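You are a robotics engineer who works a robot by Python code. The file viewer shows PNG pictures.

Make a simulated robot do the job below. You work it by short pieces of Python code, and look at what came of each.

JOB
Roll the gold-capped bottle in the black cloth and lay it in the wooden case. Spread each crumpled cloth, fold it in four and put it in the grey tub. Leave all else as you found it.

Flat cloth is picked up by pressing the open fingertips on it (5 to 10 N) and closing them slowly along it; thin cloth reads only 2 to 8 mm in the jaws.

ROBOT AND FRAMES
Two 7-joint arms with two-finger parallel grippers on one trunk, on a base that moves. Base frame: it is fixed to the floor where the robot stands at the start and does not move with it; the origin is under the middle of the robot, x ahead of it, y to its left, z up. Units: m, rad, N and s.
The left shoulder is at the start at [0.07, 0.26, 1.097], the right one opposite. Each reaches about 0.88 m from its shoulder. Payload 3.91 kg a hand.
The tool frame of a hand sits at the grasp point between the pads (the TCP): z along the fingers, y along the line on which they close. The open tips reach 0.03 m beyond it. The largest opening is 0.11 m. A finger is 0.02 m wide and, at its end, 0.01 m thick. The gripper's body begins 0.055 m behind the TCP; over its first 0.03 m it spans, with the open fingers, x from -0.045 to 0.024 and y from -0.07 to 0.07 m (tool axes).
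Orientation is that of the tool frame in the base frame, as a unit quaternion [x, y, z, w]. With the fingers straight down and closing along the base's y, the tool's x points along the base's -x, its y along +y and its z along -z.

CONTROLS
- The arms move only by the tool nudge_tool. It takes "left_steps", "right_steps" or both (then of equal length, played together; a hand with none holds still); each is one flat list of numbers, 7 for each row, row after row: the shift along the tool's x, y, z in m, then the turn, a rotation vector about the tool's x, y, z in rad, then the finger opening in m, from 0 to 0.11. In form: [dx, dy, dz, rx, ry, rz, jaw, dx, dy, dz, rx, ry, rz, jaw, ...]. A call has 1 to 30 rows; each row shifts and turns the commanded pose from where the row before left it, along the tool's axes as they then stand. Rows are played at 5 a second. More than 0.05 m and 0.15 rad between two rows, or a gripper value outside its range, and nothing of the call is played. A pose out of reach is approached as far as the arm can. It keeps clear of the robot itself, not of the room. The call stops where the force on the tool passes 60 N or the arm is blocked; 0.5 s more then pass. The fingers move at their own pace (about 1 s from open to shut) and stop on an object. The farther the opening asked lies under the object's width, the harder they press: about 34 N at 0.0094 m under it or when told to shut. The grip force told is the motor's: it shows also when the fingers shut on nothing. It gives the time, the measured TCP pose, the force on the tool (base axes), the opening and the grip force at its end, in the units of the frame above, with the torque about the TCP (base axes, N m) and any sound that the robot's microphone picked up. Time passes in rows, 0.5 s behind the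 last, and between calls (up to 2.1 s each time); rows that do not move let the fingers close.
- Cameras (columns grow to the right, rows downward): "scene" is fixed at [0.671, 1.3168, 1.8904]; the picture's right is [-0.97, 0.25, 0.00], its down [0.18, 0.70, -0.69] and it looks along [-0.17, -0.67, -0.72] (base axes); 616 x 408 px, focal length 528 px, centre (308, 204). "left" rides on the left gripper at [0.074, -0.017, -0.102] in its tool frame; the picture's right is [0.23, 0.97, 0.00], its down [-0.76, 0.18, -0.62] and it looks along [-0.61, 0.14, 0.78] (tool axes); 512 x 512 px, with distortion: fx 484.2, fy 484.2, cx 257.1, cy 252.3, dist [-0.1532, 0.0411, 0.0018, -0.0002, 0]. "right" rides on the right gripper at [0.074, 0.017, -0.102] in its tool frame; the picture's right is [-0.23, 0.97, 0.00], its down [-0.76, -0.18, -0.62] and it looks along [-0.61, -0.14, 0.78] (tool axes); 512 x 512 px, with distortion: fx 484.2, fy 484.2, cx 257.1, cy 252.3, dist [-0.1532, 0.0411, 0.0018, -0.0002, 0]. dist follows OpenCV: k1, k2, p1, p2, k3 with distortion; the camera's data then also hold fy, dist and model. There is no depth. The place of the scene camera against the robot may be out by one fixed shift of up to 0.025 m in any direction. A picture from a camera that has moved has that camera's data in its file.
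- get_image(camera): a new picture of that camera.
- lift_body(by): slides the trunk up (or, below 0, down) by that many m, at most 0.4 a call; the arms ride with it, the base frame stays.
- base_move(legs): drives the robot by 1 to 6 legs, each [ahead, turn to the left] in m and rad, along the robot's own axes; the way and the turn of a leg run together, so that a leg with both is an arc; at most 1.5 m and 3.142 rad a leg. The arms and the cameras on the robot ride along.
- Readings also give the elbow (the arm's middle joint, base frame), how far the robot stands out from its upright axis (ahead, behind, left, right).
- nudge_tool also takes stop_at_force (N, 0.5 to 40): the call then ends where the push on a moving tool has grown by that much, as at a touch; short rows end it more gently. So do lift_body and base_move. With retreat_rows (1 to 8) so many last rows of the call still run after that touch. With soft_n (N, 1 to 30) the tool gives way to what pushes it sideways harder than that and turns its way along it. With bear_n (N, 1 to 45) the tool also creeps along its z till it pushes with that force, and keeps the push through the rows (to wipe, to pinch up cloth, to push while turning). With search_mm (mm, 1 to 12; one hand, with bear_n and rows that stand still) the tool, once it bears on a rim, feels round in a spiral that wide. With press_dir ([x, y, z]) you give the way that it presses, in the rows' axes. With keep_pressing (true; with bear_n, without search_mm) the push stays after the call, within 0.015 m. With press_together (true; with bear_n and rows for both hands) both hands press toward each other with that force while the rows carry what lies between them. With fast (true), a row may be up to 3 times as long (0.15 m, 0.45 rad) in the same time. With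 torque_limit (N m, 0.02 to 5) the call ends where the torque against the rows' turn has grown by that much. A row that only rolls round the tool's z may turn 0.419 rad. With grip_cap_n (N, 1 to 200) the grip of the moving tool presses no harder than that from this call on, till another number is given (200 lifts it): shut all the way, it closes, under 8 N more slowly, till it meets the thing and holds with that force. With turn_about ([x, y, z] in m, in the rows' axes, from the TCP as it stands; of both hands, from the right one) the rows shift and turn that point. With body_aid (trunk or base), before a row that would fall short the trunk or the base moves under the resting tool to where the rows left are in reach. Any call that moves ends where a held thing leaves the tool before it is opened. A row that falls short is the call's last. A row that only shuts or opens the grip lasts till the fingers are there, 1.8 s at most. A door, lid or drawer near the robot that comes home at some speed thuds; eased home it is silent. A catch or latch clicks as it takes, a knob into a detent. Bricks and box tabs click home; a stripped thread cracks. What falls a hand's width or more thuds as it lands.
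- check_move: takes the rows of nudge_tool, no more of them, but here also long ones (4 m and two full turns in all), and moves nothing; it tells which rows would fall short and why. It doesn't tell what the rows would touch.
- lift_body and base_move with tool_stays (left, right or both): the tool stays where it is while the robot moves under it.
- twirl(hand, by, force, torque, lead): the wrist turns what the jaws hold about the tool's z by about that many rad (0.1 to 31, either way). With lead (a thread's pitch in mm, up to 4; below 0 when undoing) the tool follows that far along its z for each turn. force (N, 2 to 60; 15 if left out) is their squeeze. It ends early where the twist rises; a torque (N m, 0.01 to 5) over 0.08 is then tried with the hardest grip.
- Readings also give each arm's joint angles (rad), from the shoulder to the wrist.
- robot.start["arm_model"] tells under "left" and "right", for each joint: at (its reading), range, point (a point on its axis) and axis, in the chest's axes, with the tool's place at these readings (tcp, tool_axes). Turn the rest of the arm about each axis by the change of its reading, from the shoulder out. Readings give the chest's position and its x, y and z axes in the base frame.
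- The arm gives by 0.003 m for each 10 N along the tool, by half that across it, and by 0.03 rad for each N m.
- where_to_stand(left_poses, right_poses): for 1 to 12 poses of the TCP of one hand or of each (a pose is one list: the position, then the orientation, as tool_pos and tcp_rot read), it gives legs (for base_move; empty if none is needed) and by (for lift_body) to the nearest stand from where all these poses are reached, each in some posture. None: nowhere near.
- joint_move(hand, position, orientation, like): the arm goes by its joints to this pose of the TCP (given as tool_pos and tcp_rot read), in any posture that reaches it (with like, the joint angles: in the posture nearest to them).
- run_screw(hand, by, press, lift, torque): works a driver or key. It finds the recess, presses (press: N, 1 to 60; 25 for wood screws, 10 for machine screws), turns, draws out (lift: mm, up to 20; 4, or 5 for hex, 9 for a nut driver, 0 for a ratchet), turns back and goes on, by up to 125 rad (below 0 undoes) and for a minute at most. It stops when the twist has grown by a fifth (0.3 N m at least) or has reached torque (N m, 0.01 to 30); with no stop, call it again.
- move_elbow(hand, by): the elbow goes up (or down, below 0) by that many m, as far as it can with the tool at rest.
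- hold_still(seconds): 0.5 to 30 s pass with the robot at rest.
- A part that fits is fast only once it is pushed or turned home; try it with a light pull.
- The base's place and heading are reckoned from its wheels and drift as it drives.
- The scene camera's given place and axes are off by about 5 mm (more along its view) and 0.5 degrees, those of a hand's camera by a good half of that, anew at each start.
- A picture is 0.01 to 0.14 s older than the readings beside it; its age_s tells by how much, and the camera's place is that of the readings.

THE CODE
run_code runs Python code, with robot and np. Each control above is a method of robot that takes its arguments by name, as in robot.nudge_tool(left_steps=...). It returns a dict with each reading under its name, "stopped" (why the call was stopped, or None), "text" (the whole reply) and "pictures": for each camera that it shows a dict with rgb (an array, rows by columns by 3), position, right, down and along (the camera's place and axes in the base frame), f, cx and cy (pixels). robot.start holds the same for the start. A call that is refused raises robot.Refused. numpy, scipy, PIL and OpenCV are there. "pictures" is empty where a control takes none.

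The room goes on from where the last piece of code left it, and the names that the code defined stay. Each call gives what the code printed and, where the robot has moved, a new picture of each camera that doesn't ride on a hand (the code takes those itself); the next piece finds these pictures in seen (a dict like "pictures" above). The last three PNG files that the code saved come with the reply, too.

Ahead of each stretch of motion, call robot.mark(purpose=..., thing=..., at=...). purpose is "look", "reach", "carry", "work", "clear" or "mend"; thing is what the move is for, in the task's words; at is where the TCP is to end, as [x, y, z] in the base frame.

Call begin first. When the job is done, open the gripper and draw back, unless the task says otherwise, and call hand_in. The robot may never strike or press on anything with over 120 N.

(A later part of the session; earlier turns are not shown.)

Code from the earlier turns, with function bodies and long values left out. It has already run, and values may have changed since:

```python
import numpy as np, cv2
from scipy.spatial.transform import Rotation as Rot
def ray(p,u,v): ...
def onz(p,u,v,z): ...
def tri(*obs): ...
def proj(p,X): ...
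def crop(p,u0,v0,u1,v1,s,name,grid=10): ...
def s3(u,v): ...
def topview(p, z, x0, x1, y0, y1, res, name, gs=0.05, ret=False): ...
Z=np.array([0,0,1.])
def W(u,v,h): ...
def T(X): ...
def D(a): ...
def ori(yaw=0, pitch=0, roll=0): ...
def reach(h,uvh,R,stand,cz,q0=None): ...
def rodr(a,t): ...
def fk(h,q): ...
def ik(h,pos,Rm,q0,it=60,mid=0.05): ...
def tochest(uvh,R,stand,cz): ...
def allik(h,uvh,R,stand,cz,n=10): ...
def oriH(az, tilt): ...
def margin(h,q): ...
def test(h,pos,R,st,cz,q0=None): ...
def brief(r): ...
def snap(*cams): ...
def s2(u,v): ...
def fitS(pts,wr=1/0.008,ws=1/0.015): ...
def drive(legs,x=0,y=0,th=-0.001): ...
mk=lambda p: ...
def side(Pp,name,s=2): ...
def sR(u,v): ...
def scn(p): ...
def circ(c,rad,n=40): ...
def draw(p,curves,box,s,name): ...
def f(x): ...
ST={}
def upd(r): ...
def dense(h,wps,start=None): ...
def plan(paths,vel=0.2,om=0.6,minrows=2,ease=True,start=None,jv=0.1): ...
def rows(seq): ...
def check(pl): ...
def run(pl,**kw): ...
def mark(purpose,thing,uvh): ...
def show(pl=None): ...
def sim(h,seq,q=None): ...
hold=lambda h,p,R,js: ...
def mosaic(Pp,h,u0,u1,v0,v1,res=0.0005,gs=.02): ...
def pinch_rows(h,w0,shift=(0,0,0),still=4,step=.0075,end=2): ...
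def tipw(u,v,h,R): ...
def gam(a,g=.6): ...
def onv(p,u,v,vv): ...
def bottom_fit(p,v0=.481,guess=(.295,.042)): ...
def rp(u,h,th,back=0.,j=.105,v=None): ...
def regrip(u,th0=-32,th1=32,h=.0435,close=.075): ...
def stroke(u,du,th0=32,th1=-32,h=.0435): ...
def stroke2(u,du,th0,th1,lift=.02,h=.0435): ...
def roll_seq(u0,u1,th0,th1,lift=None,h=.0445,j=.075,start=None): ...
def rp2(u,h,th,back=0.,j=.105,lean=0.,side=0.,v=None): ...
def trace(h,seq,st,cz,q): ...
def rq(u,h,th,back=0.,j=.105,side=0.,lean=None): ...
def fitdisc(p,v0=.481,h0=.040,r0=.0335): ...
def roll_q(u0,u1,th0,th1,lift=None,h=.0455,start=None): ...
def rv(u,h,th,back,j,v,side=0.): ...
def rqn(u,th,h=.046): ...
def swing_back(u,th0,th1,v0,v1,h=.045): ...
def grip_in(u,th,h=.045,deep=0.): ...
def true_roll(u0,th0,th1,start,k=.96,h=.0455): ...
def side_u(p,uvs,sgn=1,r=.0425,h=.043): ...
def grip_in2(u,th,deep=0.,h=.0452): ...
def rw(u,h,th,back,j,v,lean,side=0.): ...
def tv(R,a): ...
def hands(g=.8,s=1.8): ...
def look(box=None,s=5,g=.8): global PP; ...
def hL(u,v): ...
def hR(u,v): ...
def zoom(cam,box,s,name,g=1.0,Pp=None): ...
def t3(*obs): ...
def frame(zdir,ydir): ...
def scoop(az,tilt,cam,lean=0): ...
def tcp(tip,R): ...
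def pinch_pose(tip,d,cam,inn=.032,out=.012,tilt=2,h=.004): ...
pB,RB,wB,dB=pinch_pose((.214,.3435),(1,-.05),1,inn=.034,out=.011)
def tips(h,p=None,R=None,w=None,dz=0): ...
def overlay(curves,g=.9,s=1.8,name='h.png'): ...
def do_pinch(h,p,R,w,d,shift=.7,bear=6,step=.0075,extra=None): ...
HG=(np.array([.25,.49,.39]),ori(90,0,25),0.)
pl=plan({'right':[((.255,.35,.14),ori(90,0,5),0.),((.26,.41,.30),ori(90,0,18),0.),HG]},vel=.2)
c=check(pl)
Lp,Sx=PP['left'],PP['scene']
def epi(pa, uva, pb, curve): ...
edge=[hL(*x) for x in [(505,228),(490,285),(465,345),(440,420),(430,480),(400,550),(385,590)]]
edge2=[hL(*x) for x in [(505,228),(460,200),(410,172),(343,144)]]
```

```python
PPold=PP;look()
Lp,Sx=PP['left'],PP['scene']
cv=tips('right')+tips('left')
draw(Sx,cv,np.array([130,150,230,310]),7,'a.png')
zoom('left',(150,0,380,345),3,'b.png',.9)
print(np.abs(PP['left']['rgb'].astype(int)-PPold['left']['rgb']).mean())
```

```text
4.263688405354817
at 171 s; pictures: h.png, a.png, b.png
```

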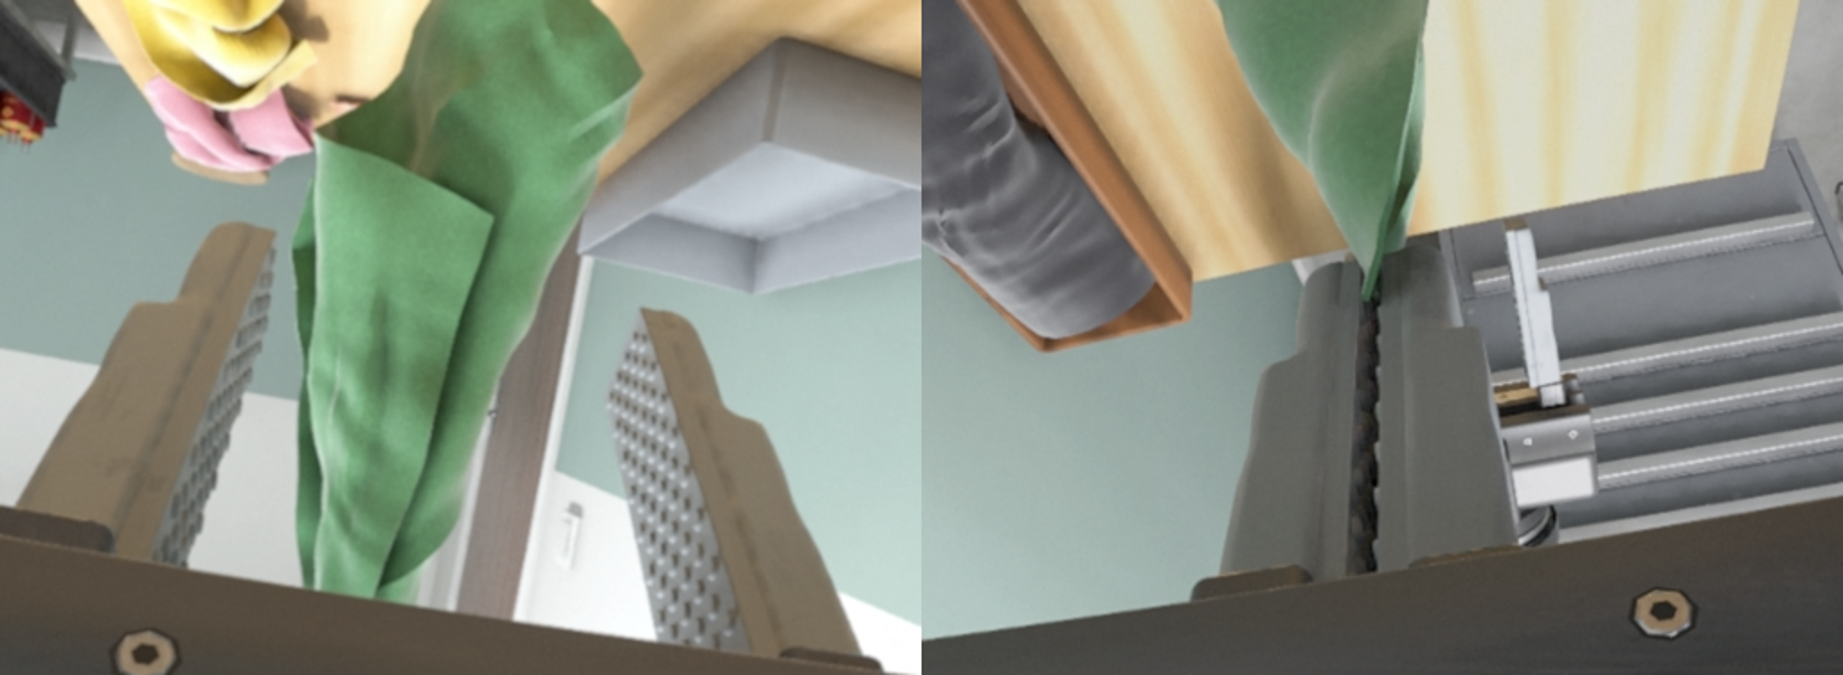

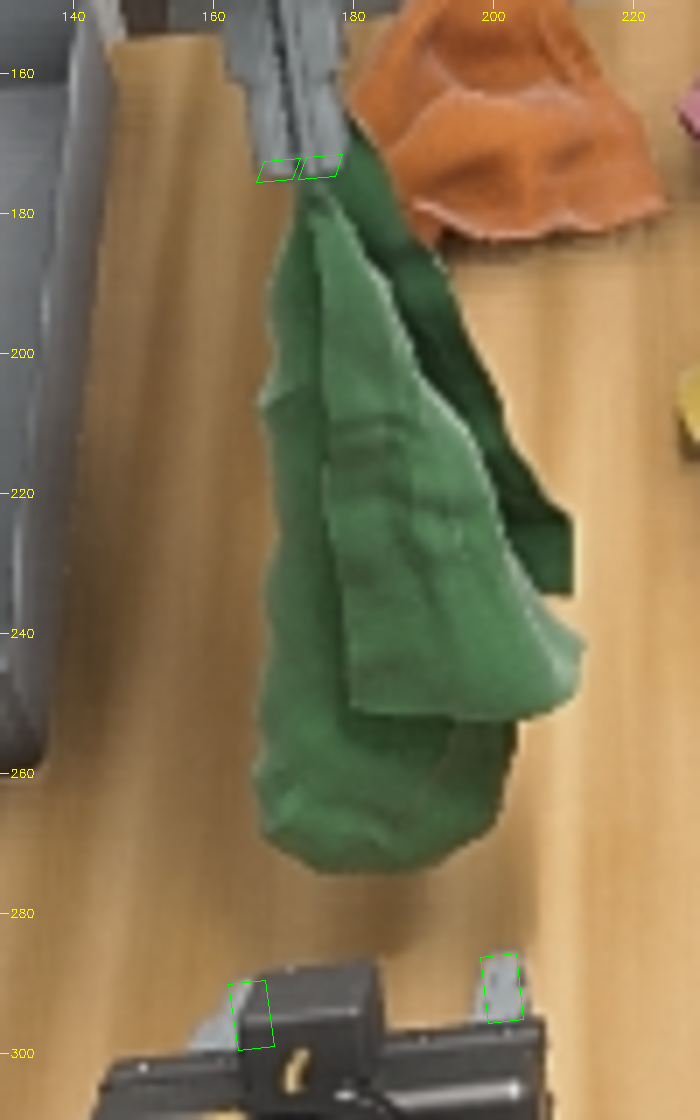

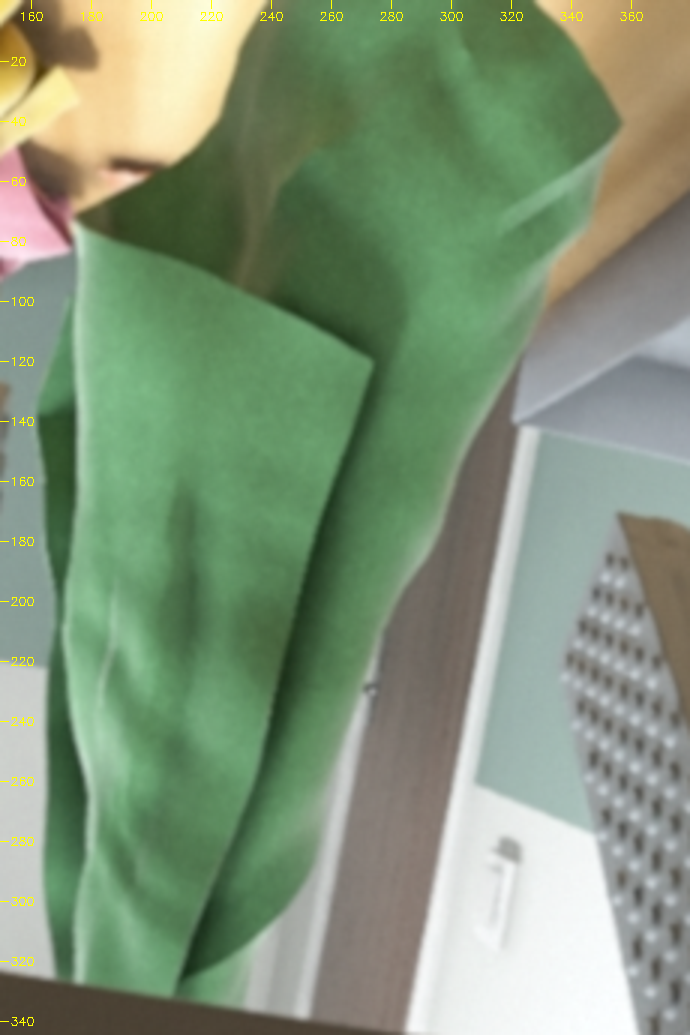

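```python
tipR=ST['right']['p']+.03*tv(ST['right']['R'],[0,0,1])
Rr1=Rot.from_rotvec(Z*np.radians(65))*ori(90,0,15)
RLg=ori(-90,0,-75)
pl=plan({'right':[(tcp(tipR,Rr1),Rr1,0.)],'left':[(tcp((.235,.62,.172),RLg),RLg,.04)]},vel=.1,om=.5)
c=check(pl);print(len(pl['right']),c)
if 'short' not in c:
    mark('reach','green cloth',tcp((.235,.51,.165),RLg));run(pl);show(pl);look((120,150,240,320),6)
```

```text
14 every row is in reach
stop: None t 176.0 chest z 1.1712 []
  left [0.2351 0.6496 0.1802] F [ 0.1  0.1 -0.3] w 0.039 0.0 q [ 1.27  0.89 -1.57  2.06 -0.27  0.31  1.17] err [0.1 0.6 0.4] mm 0.3 deg
  right [0.2565 0.497  0.3899] F [ 0.4 -0.1  0.2] w 0.0018 24.1 q [ 2.44  0.11 -2.12  1.51 -1.1   1.14  0.28] err [-0.8  0.1 -0.8] mm 0.1 deg
at 176 s; pictures: scene, h.png, a.png
```

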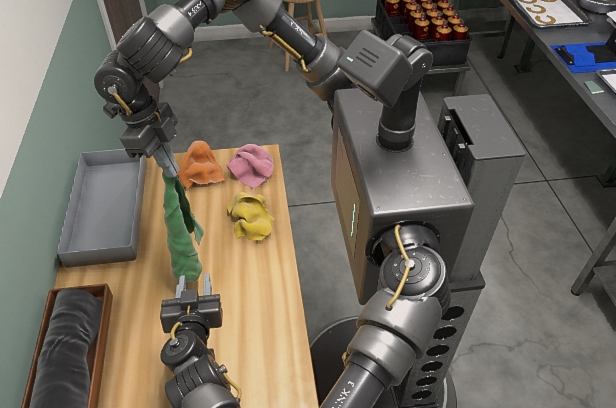

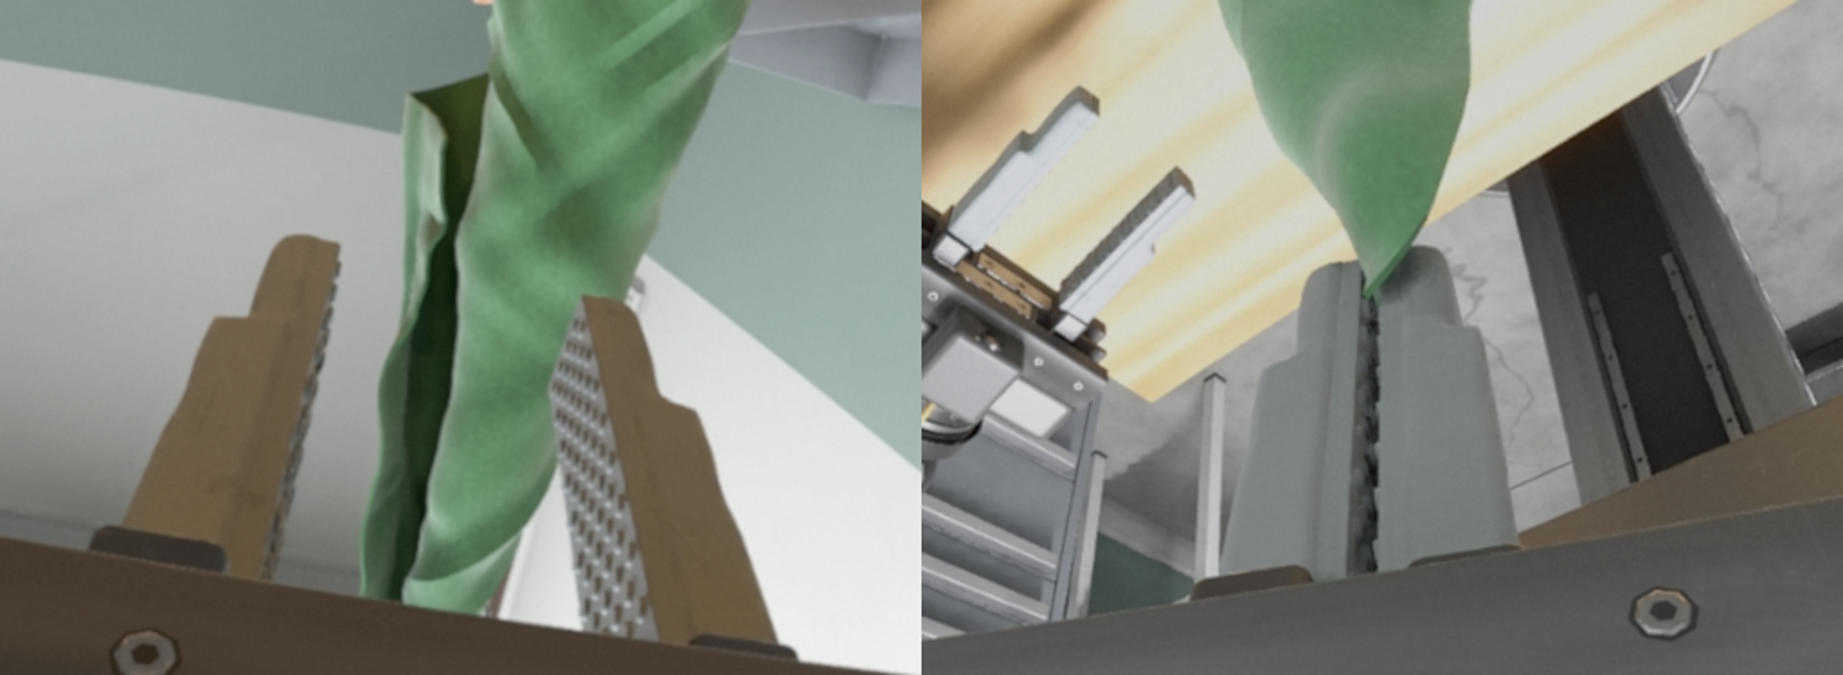

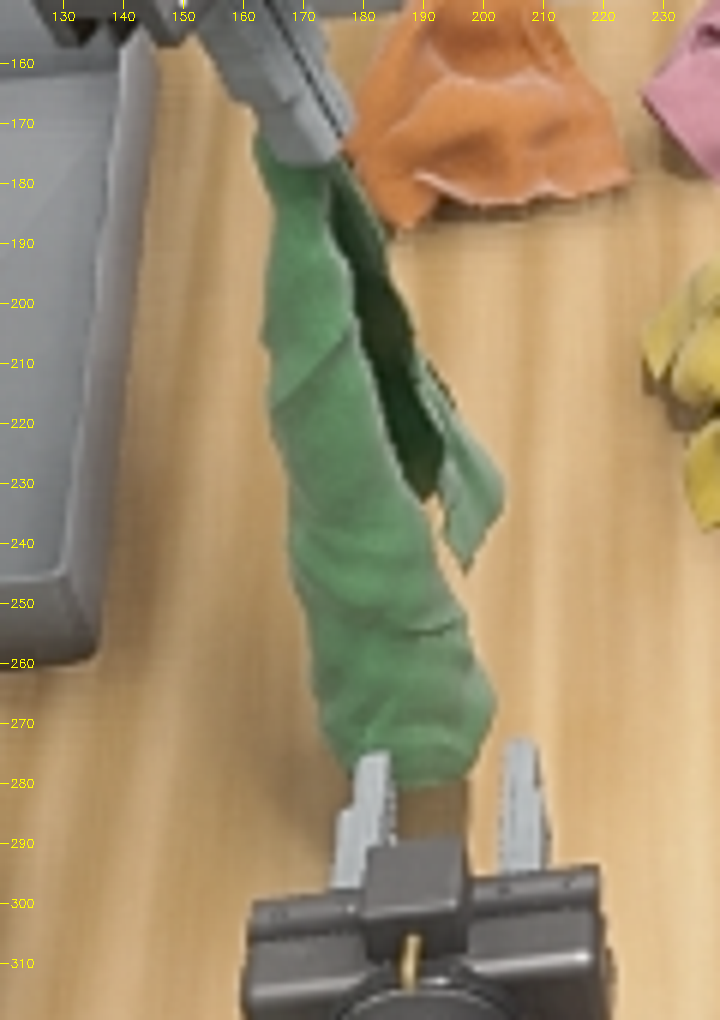

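```python
look();zoom('left',(200,20,320,260),5,'b.png',.8);zoom('scene',(160,195,220,285),11,'a.png',.8)
```

```text
at 177 s; pictures: h.png, b.png, a.png
```

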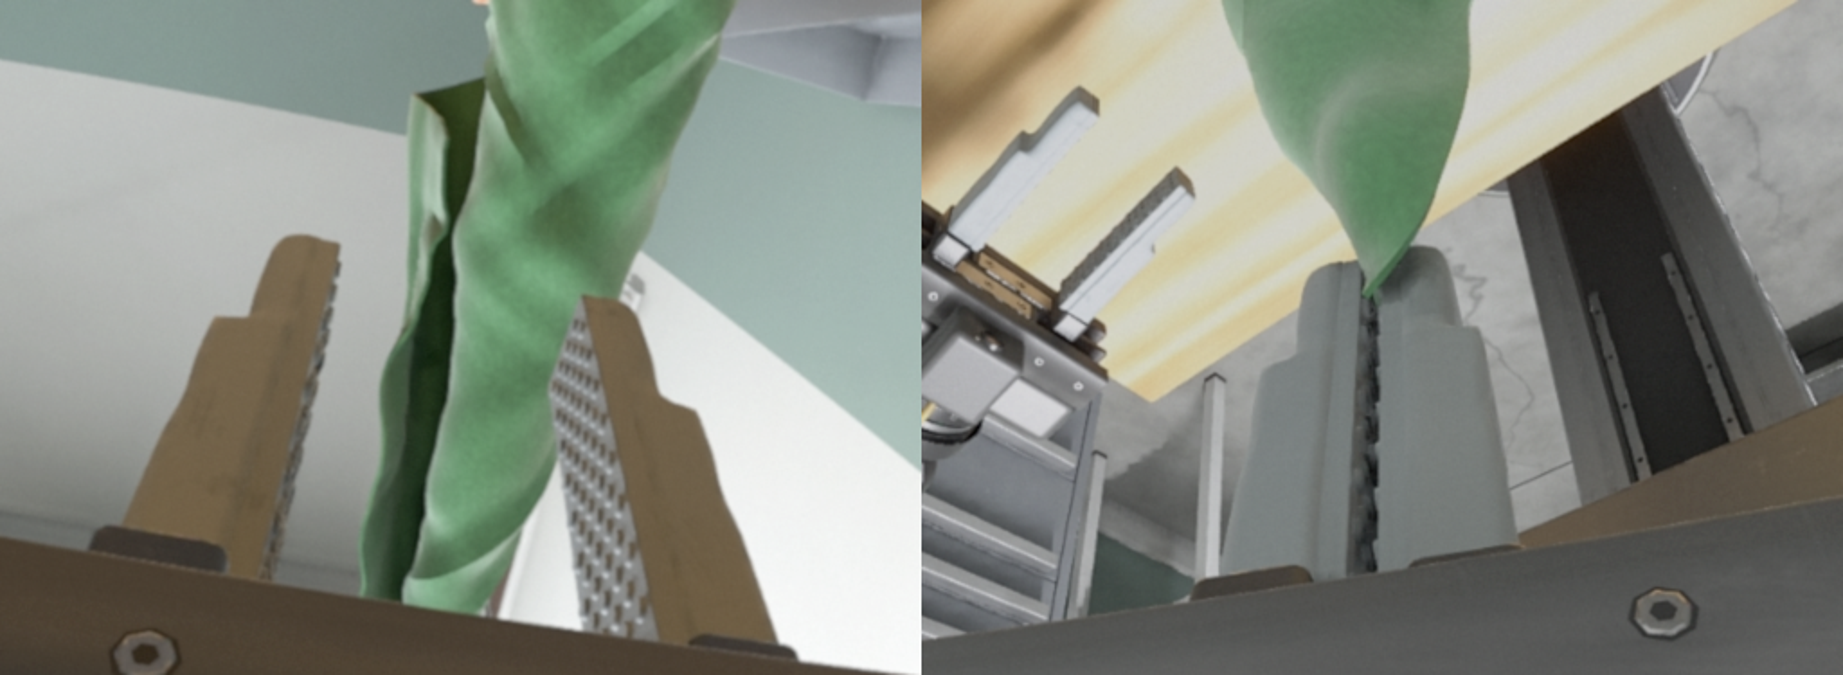

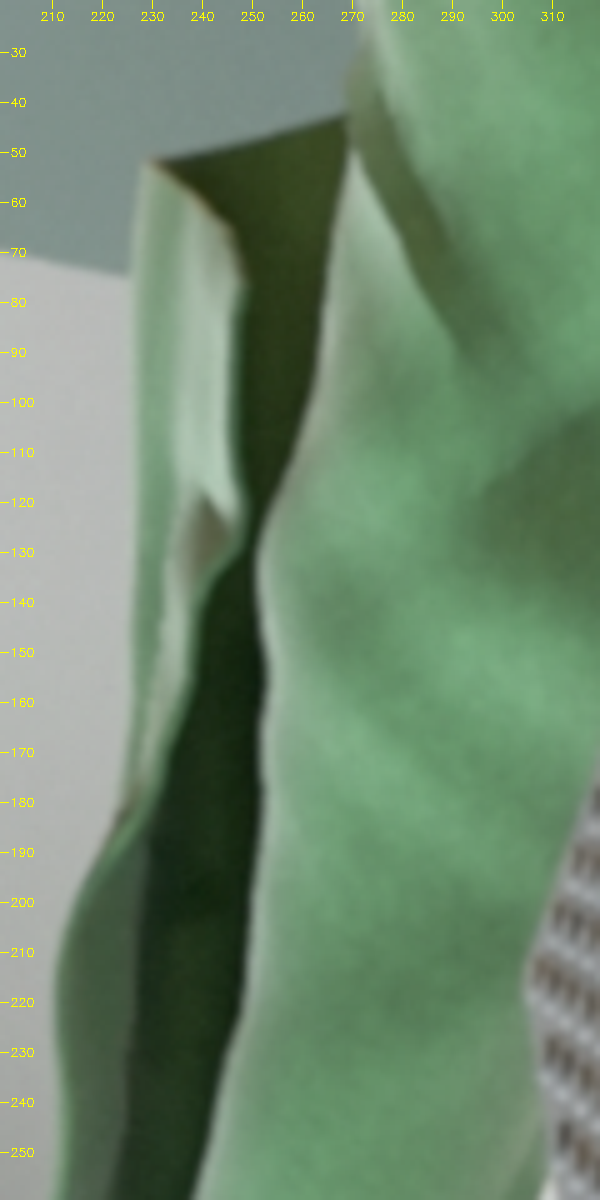

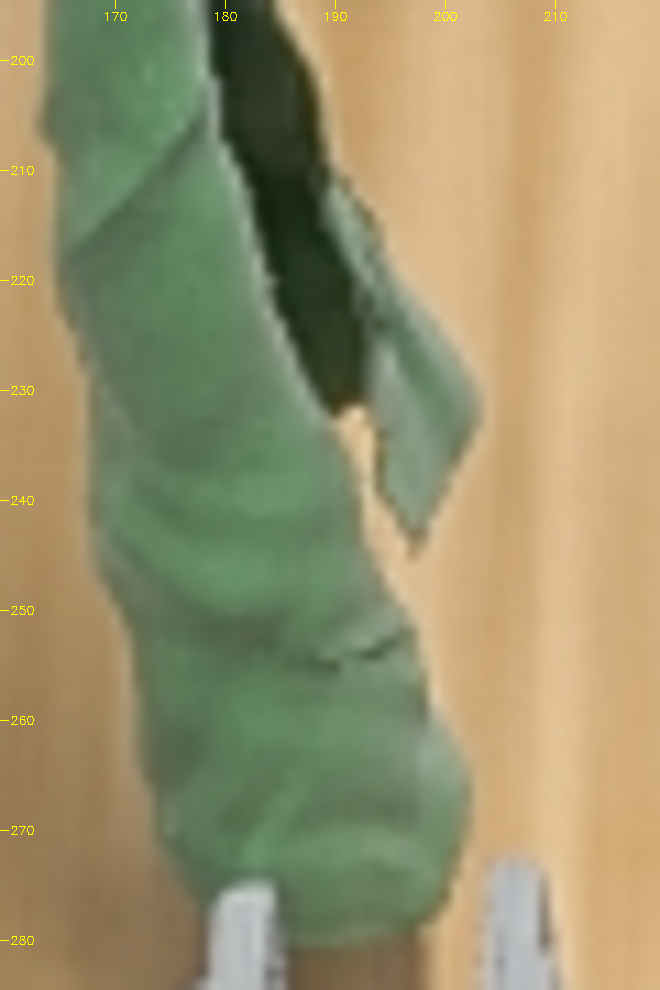

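```python
Lp,Sx=PP['left'],PP['scene']
print('A',t3((Lp,248,76),(Sx,197.3,245)),t3((Lp,246,65),(Sx,197.3,245)))
print('edge',t3((Lp,248,124),(Sx,193.3,232)),t3((Lp,248,124),(Sx,194,238)),t3((Lp,226,184),(Sx,189,213)))
print('fold',t3((Lp,228,52),(Sx,203.3,232)))
print('bulge',t3((Lp,270,50),(Sx,197,252)),t3((Lp,251,130),(Sx,190,233)),t3((Lp,251,130),(Sx,192,241)))
```

```text
A (array([0.2323, 0.5122, 0.147 ]), array([0.5, 0.5])) (array([0.2317, 0.5082, 0.1422]), array([0.9, 0.9]))
edge (array([0.2382, 0.4949, 0.1733]), array([1.1, 1.1])) (array([0.2369, 0.5109, 0.171 ]), array([1.1, 1.1])) (array([0.2377, 0.4748, 0.2156]), array([2.6, 2.6]))
fold (array([0.2201, 0.4673, 0.138 ]), array([0.7, 0.7]))
bulge (array([0.2374, 0.5204, 0.1321]), array([2.7, 2.7])) (array([0.2426, 0.499 , 0.1758]), array([1.4, 1.4])) (array([0.2397, 0.5202, 0.1725]), array([0.2, 0.2]))
at 177 s; pictures: none, as the robot has not moved
```

```python
al=35;RLg=Rot.from_rotvec(Z*np.radians(al))*ori(-90,0,-78)
tz_=tv(RLg,[0,0,1]);ny=tv(RLg,[0,1,0]);print(tz_,ny)
E=np.array([.234,.509,.160])
pre=tcp(E-ny*.016-tz_*.05,RLg)
pl=plan({'left':[(pre,RLg,.04)]},vel=.1,om=.5)
c=check(pl);print(len(pl['left']),c)
if 'short' not in c:
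    run(pl);show(pl);look((150,190,250,300),8)
    overlay([np.array([W(*(E+ny*.004+tz_*s_+tv(RLg,[1,0,0])*x)) for s_,x in [(-.05,.01),(0,.01),(0,-.01),(-.05,-.01)]])])
```

```text
[ 0.56104242 -0.80125161 -0.20791169] [ 8.19152044e-01  5.73576436e-01 -5.55111512e-17]
9 every row is in reach
stop: None t 179.2 chest z 1.1703 []
  left [0.1757 0.5639 0.1763] F [ 0.2 -0.2 -0.1] w 0.039 0.1 q [ 0.8   0.6  -1.47  2.47  0.22 -0.88  0.77] err [-0.3  0.  -0.3] mm 0.2 deg
  right [0.2565 0.4972 0.3899] F [0.5 0.2 0. ] w 0.0018 25.0 q [ 2.44  0.11 -2.12  1.51 -1.1   1.14  0.28]
at 179 s; pictures: scene, a.png, h.png
```

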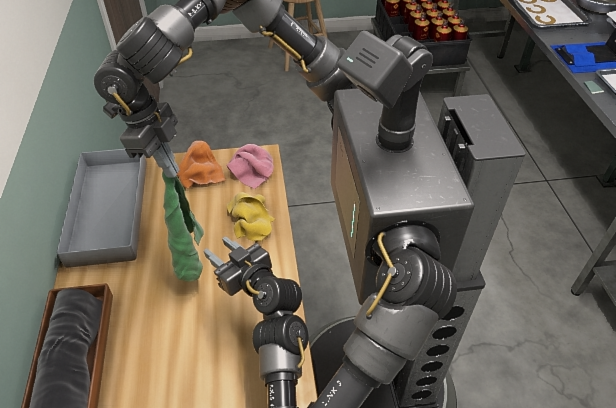

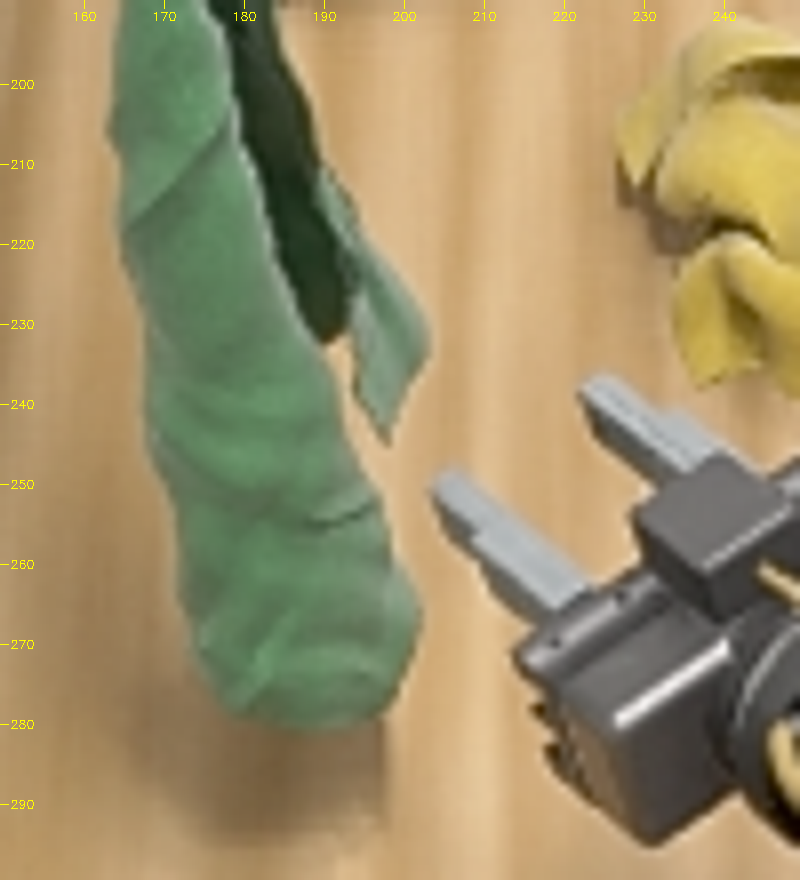

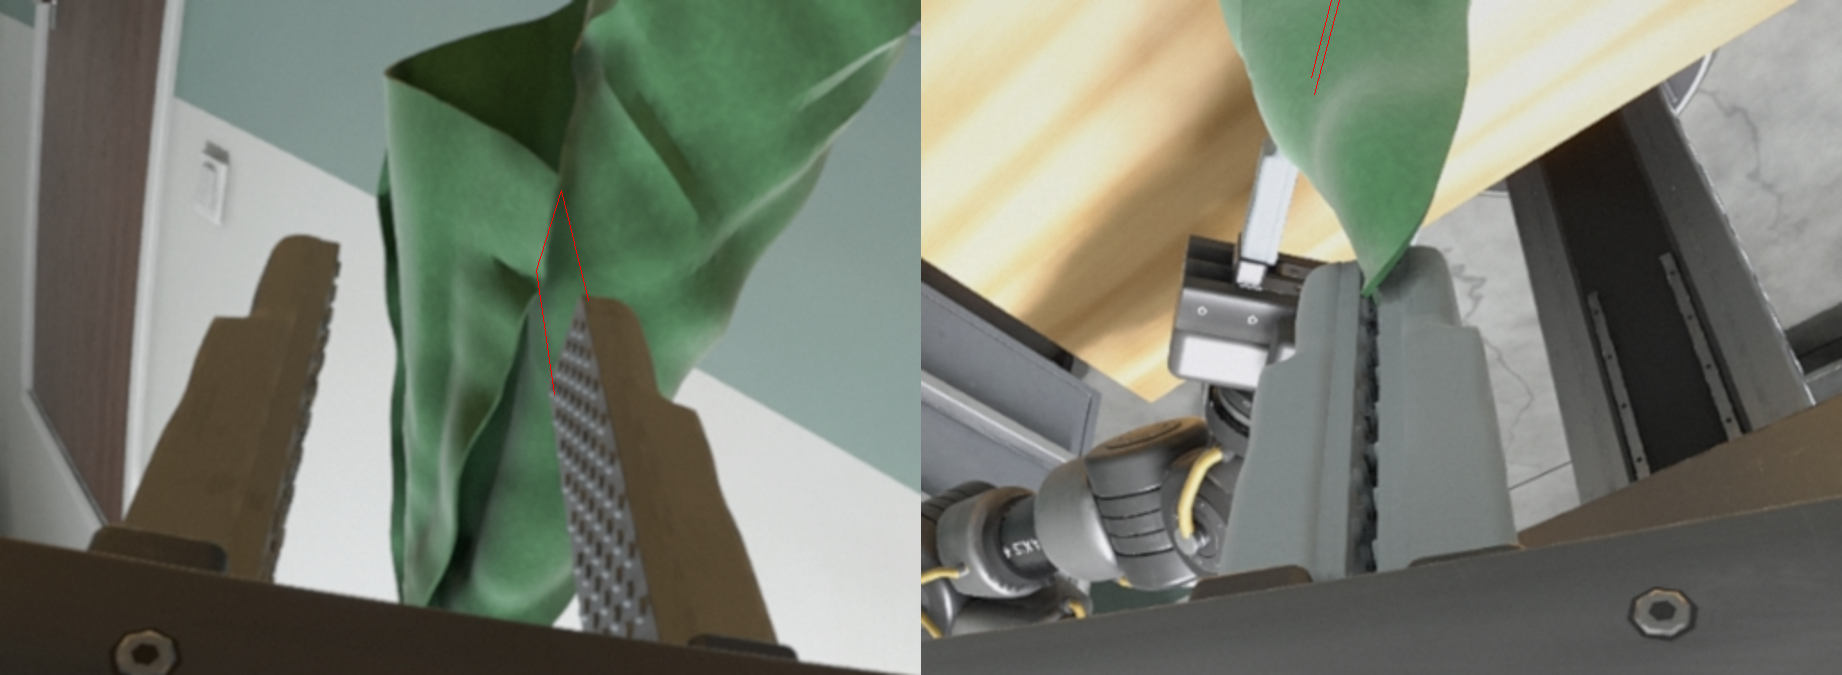

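```python
L2=PP['left'];print('elbow',T(ST['r']['left_elbow']))
zoom('left',(250,20,420,260),5,'b.png',.7)
def loc(X): X=np.array(X)-E; return np.round([X@tz_,X@ny,X[2]],4)
for n,a_,b_ in [('A',(248,76),hL(558,175)),('edge',(248,124),hL(541,272)),('crease0',(270,50),hL(603,78)),('crease1',(297,97),hL(697,218)),('fold',(228,52),hL(387,73))]:
    X,res=t3((Lp,*a_),(L2,*b_));print(n,X,res,loc(X))
```

```text
elbow [0.08589572 1.01677477 0.143     ]
A [0.2327 0.5141 0.1469] [0.1 0.1] [-0.0021  0.0019 -0.0131]
edge [0.2381 0.5114 0.1703] [0.8 0.8] [-0.0018  0.0047  0.0103]
crease0 [0.241  0.5115 0.1288] [3.4 3.4] [ 0.0084  0.0072 -0.0312]
crease1 [0.2562 0.535  0.1494] [1.1 1.1] [-0.0062  0.0331 -0.0106]
fold [0.221  0.4604 0.1372] [0.9 0.9] [ 0.0364 -0.0385 -0.0228]
at 179 s; pictures: b.png
```

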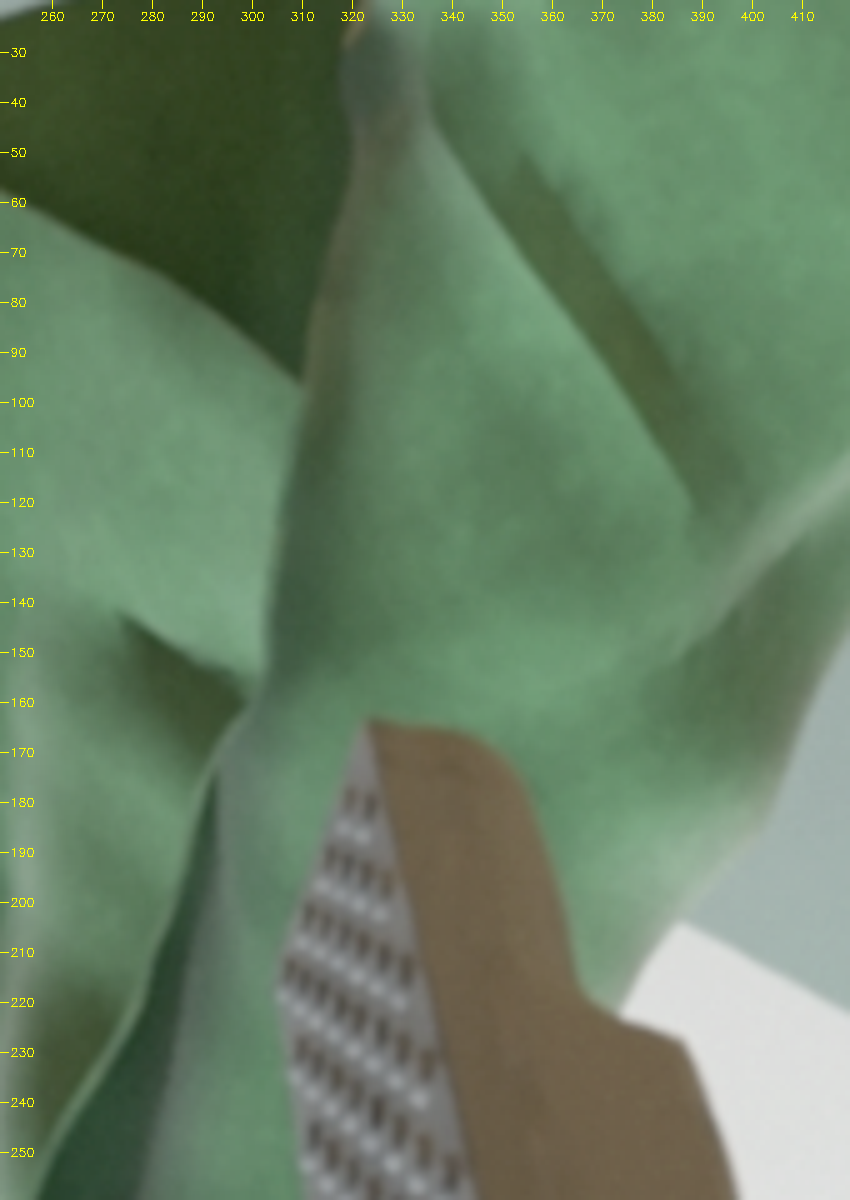

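```python
Rr2=Rot.from_rotvec(Z*np.radians(60))*ori(90,0,45)
pl=plan({'right':[(tcp(tipR+[.01,0,0],Rr2),Rr2,0.)]},vel=.1,om=.45)
c=check(pl);print(len(pl['right']),c)
if 'short' not in c:
    mark('work','green cloth',pl['right'][-1][0]);run(pl);show(pl);look((140,160,250,300),7)
```

```text
8 every row is in reach
stop: None t 181.3 chest z 1.1703 []
  left [0.1758 0.5639 0.1762] F [-0.1 -0.1 -0.1] w 0.039 0.0 q [ 0.8   0.6  -1.47  2.47  0.22 -0.88  0.77] 
  right [0.279  0.4896 0.3829] F [0.3 0.1 0. ] w 0.0018 24.0 q [ 2.26  0.08 -2.33  1.21 -1.    1.67  0.18] err [ 0.4  0.  -0. ] mm 0.6 deg
at 182 s; pictures: scene, h.png, a.png
```

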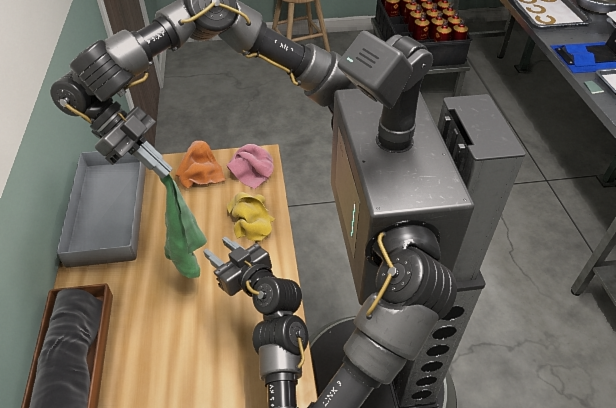

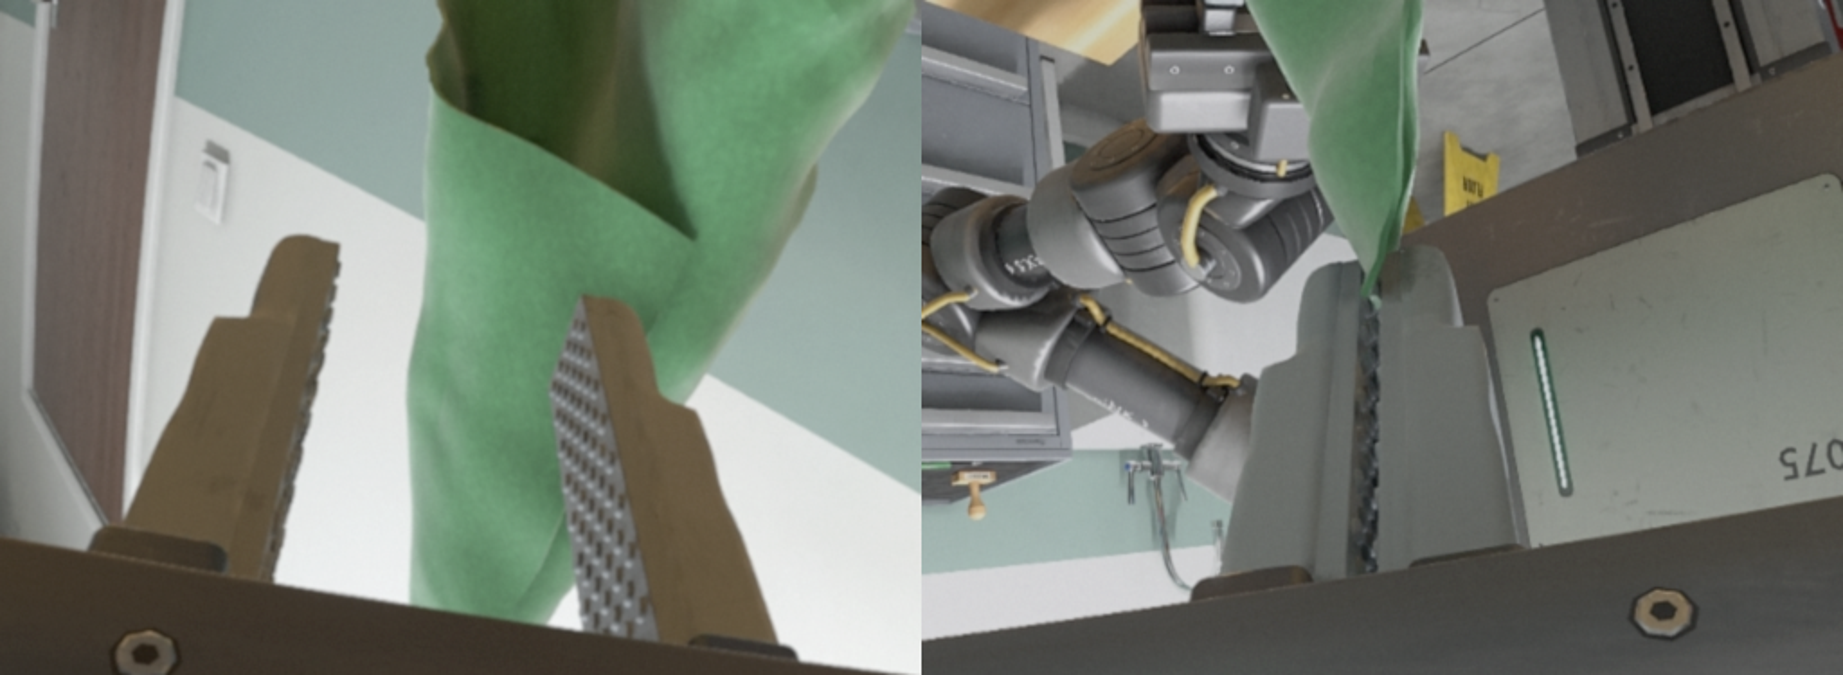

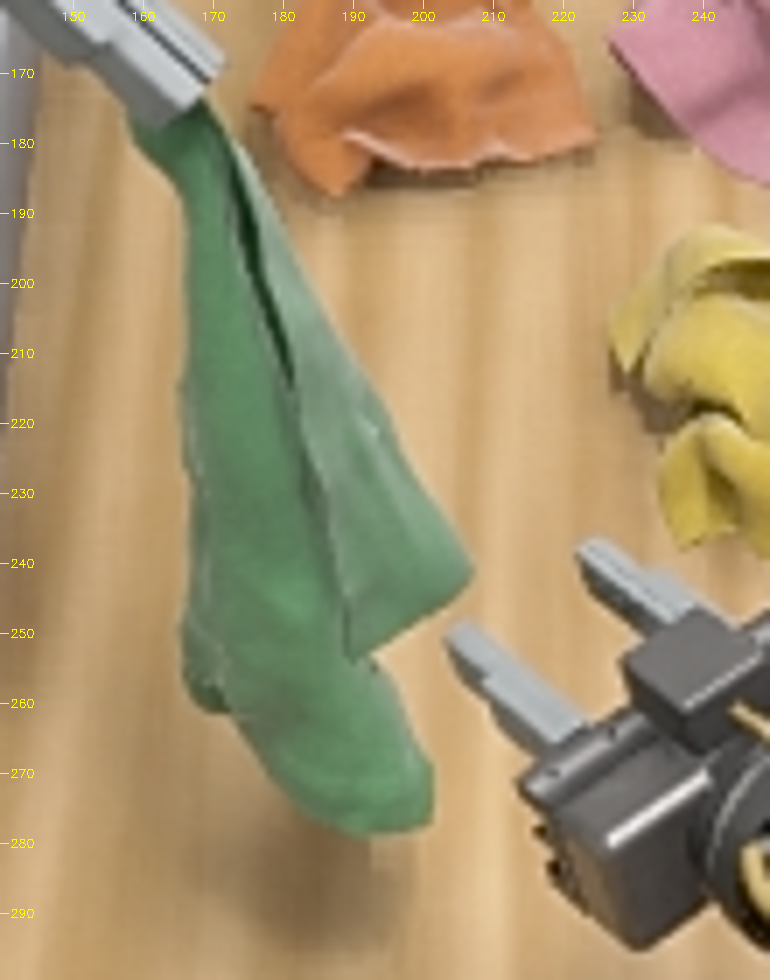

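```python
for yw,ln,hh in [(45,-25,0),(60,-25,0),(30,-20,0),(60,-15,0),(45,-25,-.03)]:
    Rr2=Rot.from_rotvec(Z*np.radians(yw))*ori(90,0,ln)
    pl=plan({'right':[(tcp(tipR+[.025,-.015,hh],Rr2),Rr2,0.)]},vel=.1,om=.55)
    c=check(pl);print(yw,ln,len(pl['right']),c[:200])
```

```text
45 -25 14 every row is in reach
60 -25 14 every row is in reach
30 -20 14 every row is in reach
60 -15 12 every row is in reach
45 -25 14 every row is in reach
at 182 s; pictures: scene
```

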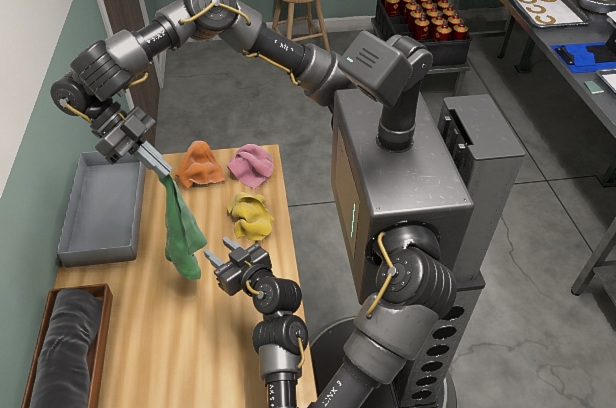

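```python
Rr2=Rot.from_rotvec(Z*np.radians(50))*ori(90,0,-35)
tipR2=tipR+[.025,-.015,0]
pl=plan({'right':[(tcp(tipR2,Rr2),Rr2,0.)]},vel=.1,om=.55)
c=check(pl);print(len(pl['right']),c)
if 'short' not in c:
    mark('work','green cloth',pl['right'][-1][0]);run(pl);show(pl);look((130,150,250,300),6)
```

```text
15 every row is in reach
stop: None t 185.5 chest z 1.1709 []
  left [0.1759 0.5639 0.1762] F [ 0.  -0.2  0. ] w 0.039 0.1 q [ 0.8   0.6  -1.47  2.47  0.22 -0.88  0.77] 
  right [0.262  0.4961 0.3865] F [ 0.7 -0.2  0.6] w 0.0018 24.2 q [ 2.62 -0.13 -2.06  1.83 -1.3   0.51  0.82] err [-0.  -0.2  0.2] mm 0.2 deg
at 186 s; pictures: scene, h.png, a.png
```

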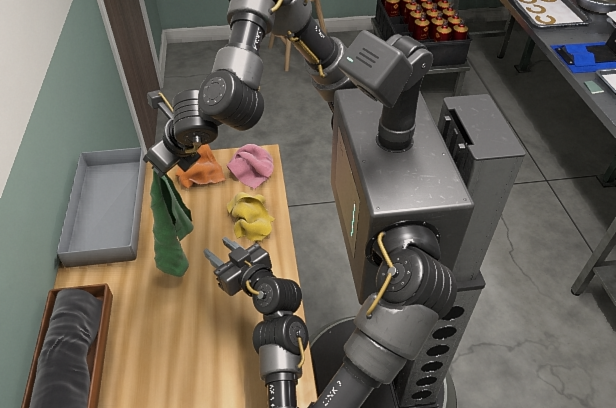

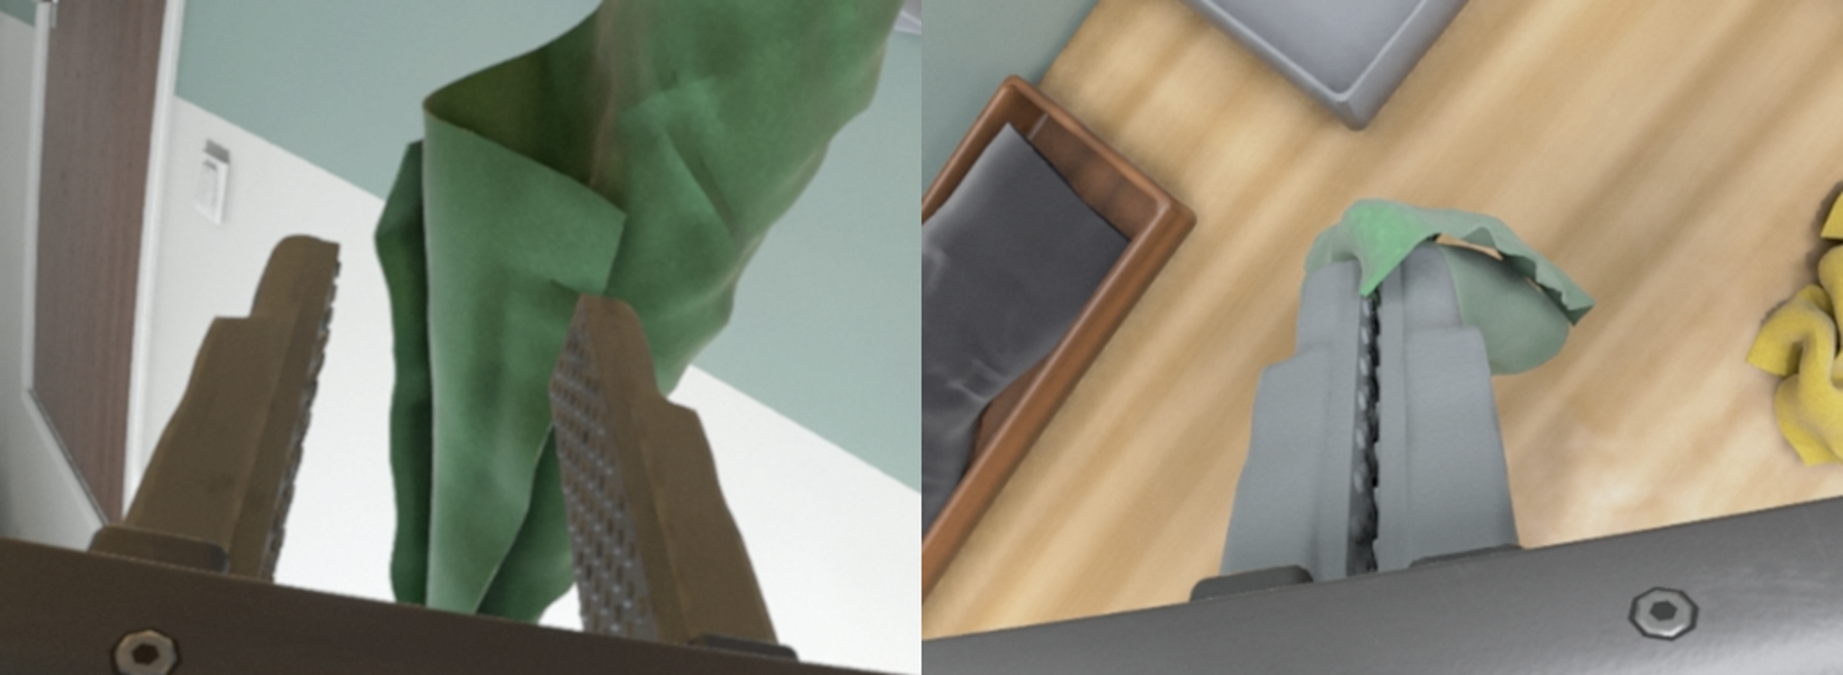

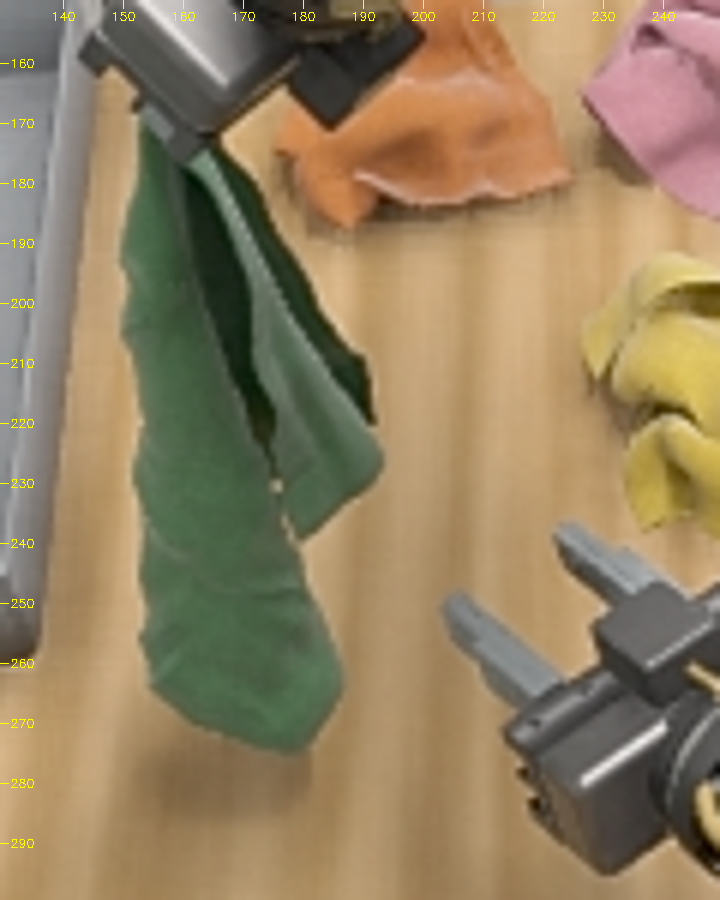

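```python
look();Lp,Sx=PP['left'],PP['scene']
zoom('left',(190,0,440,260),5,'b.png',.75);zoom('scene',(145,190,205,280),11,'a.png',.75)
```

```text
at 187 s; pictures: h.png, b.png, a.png
```

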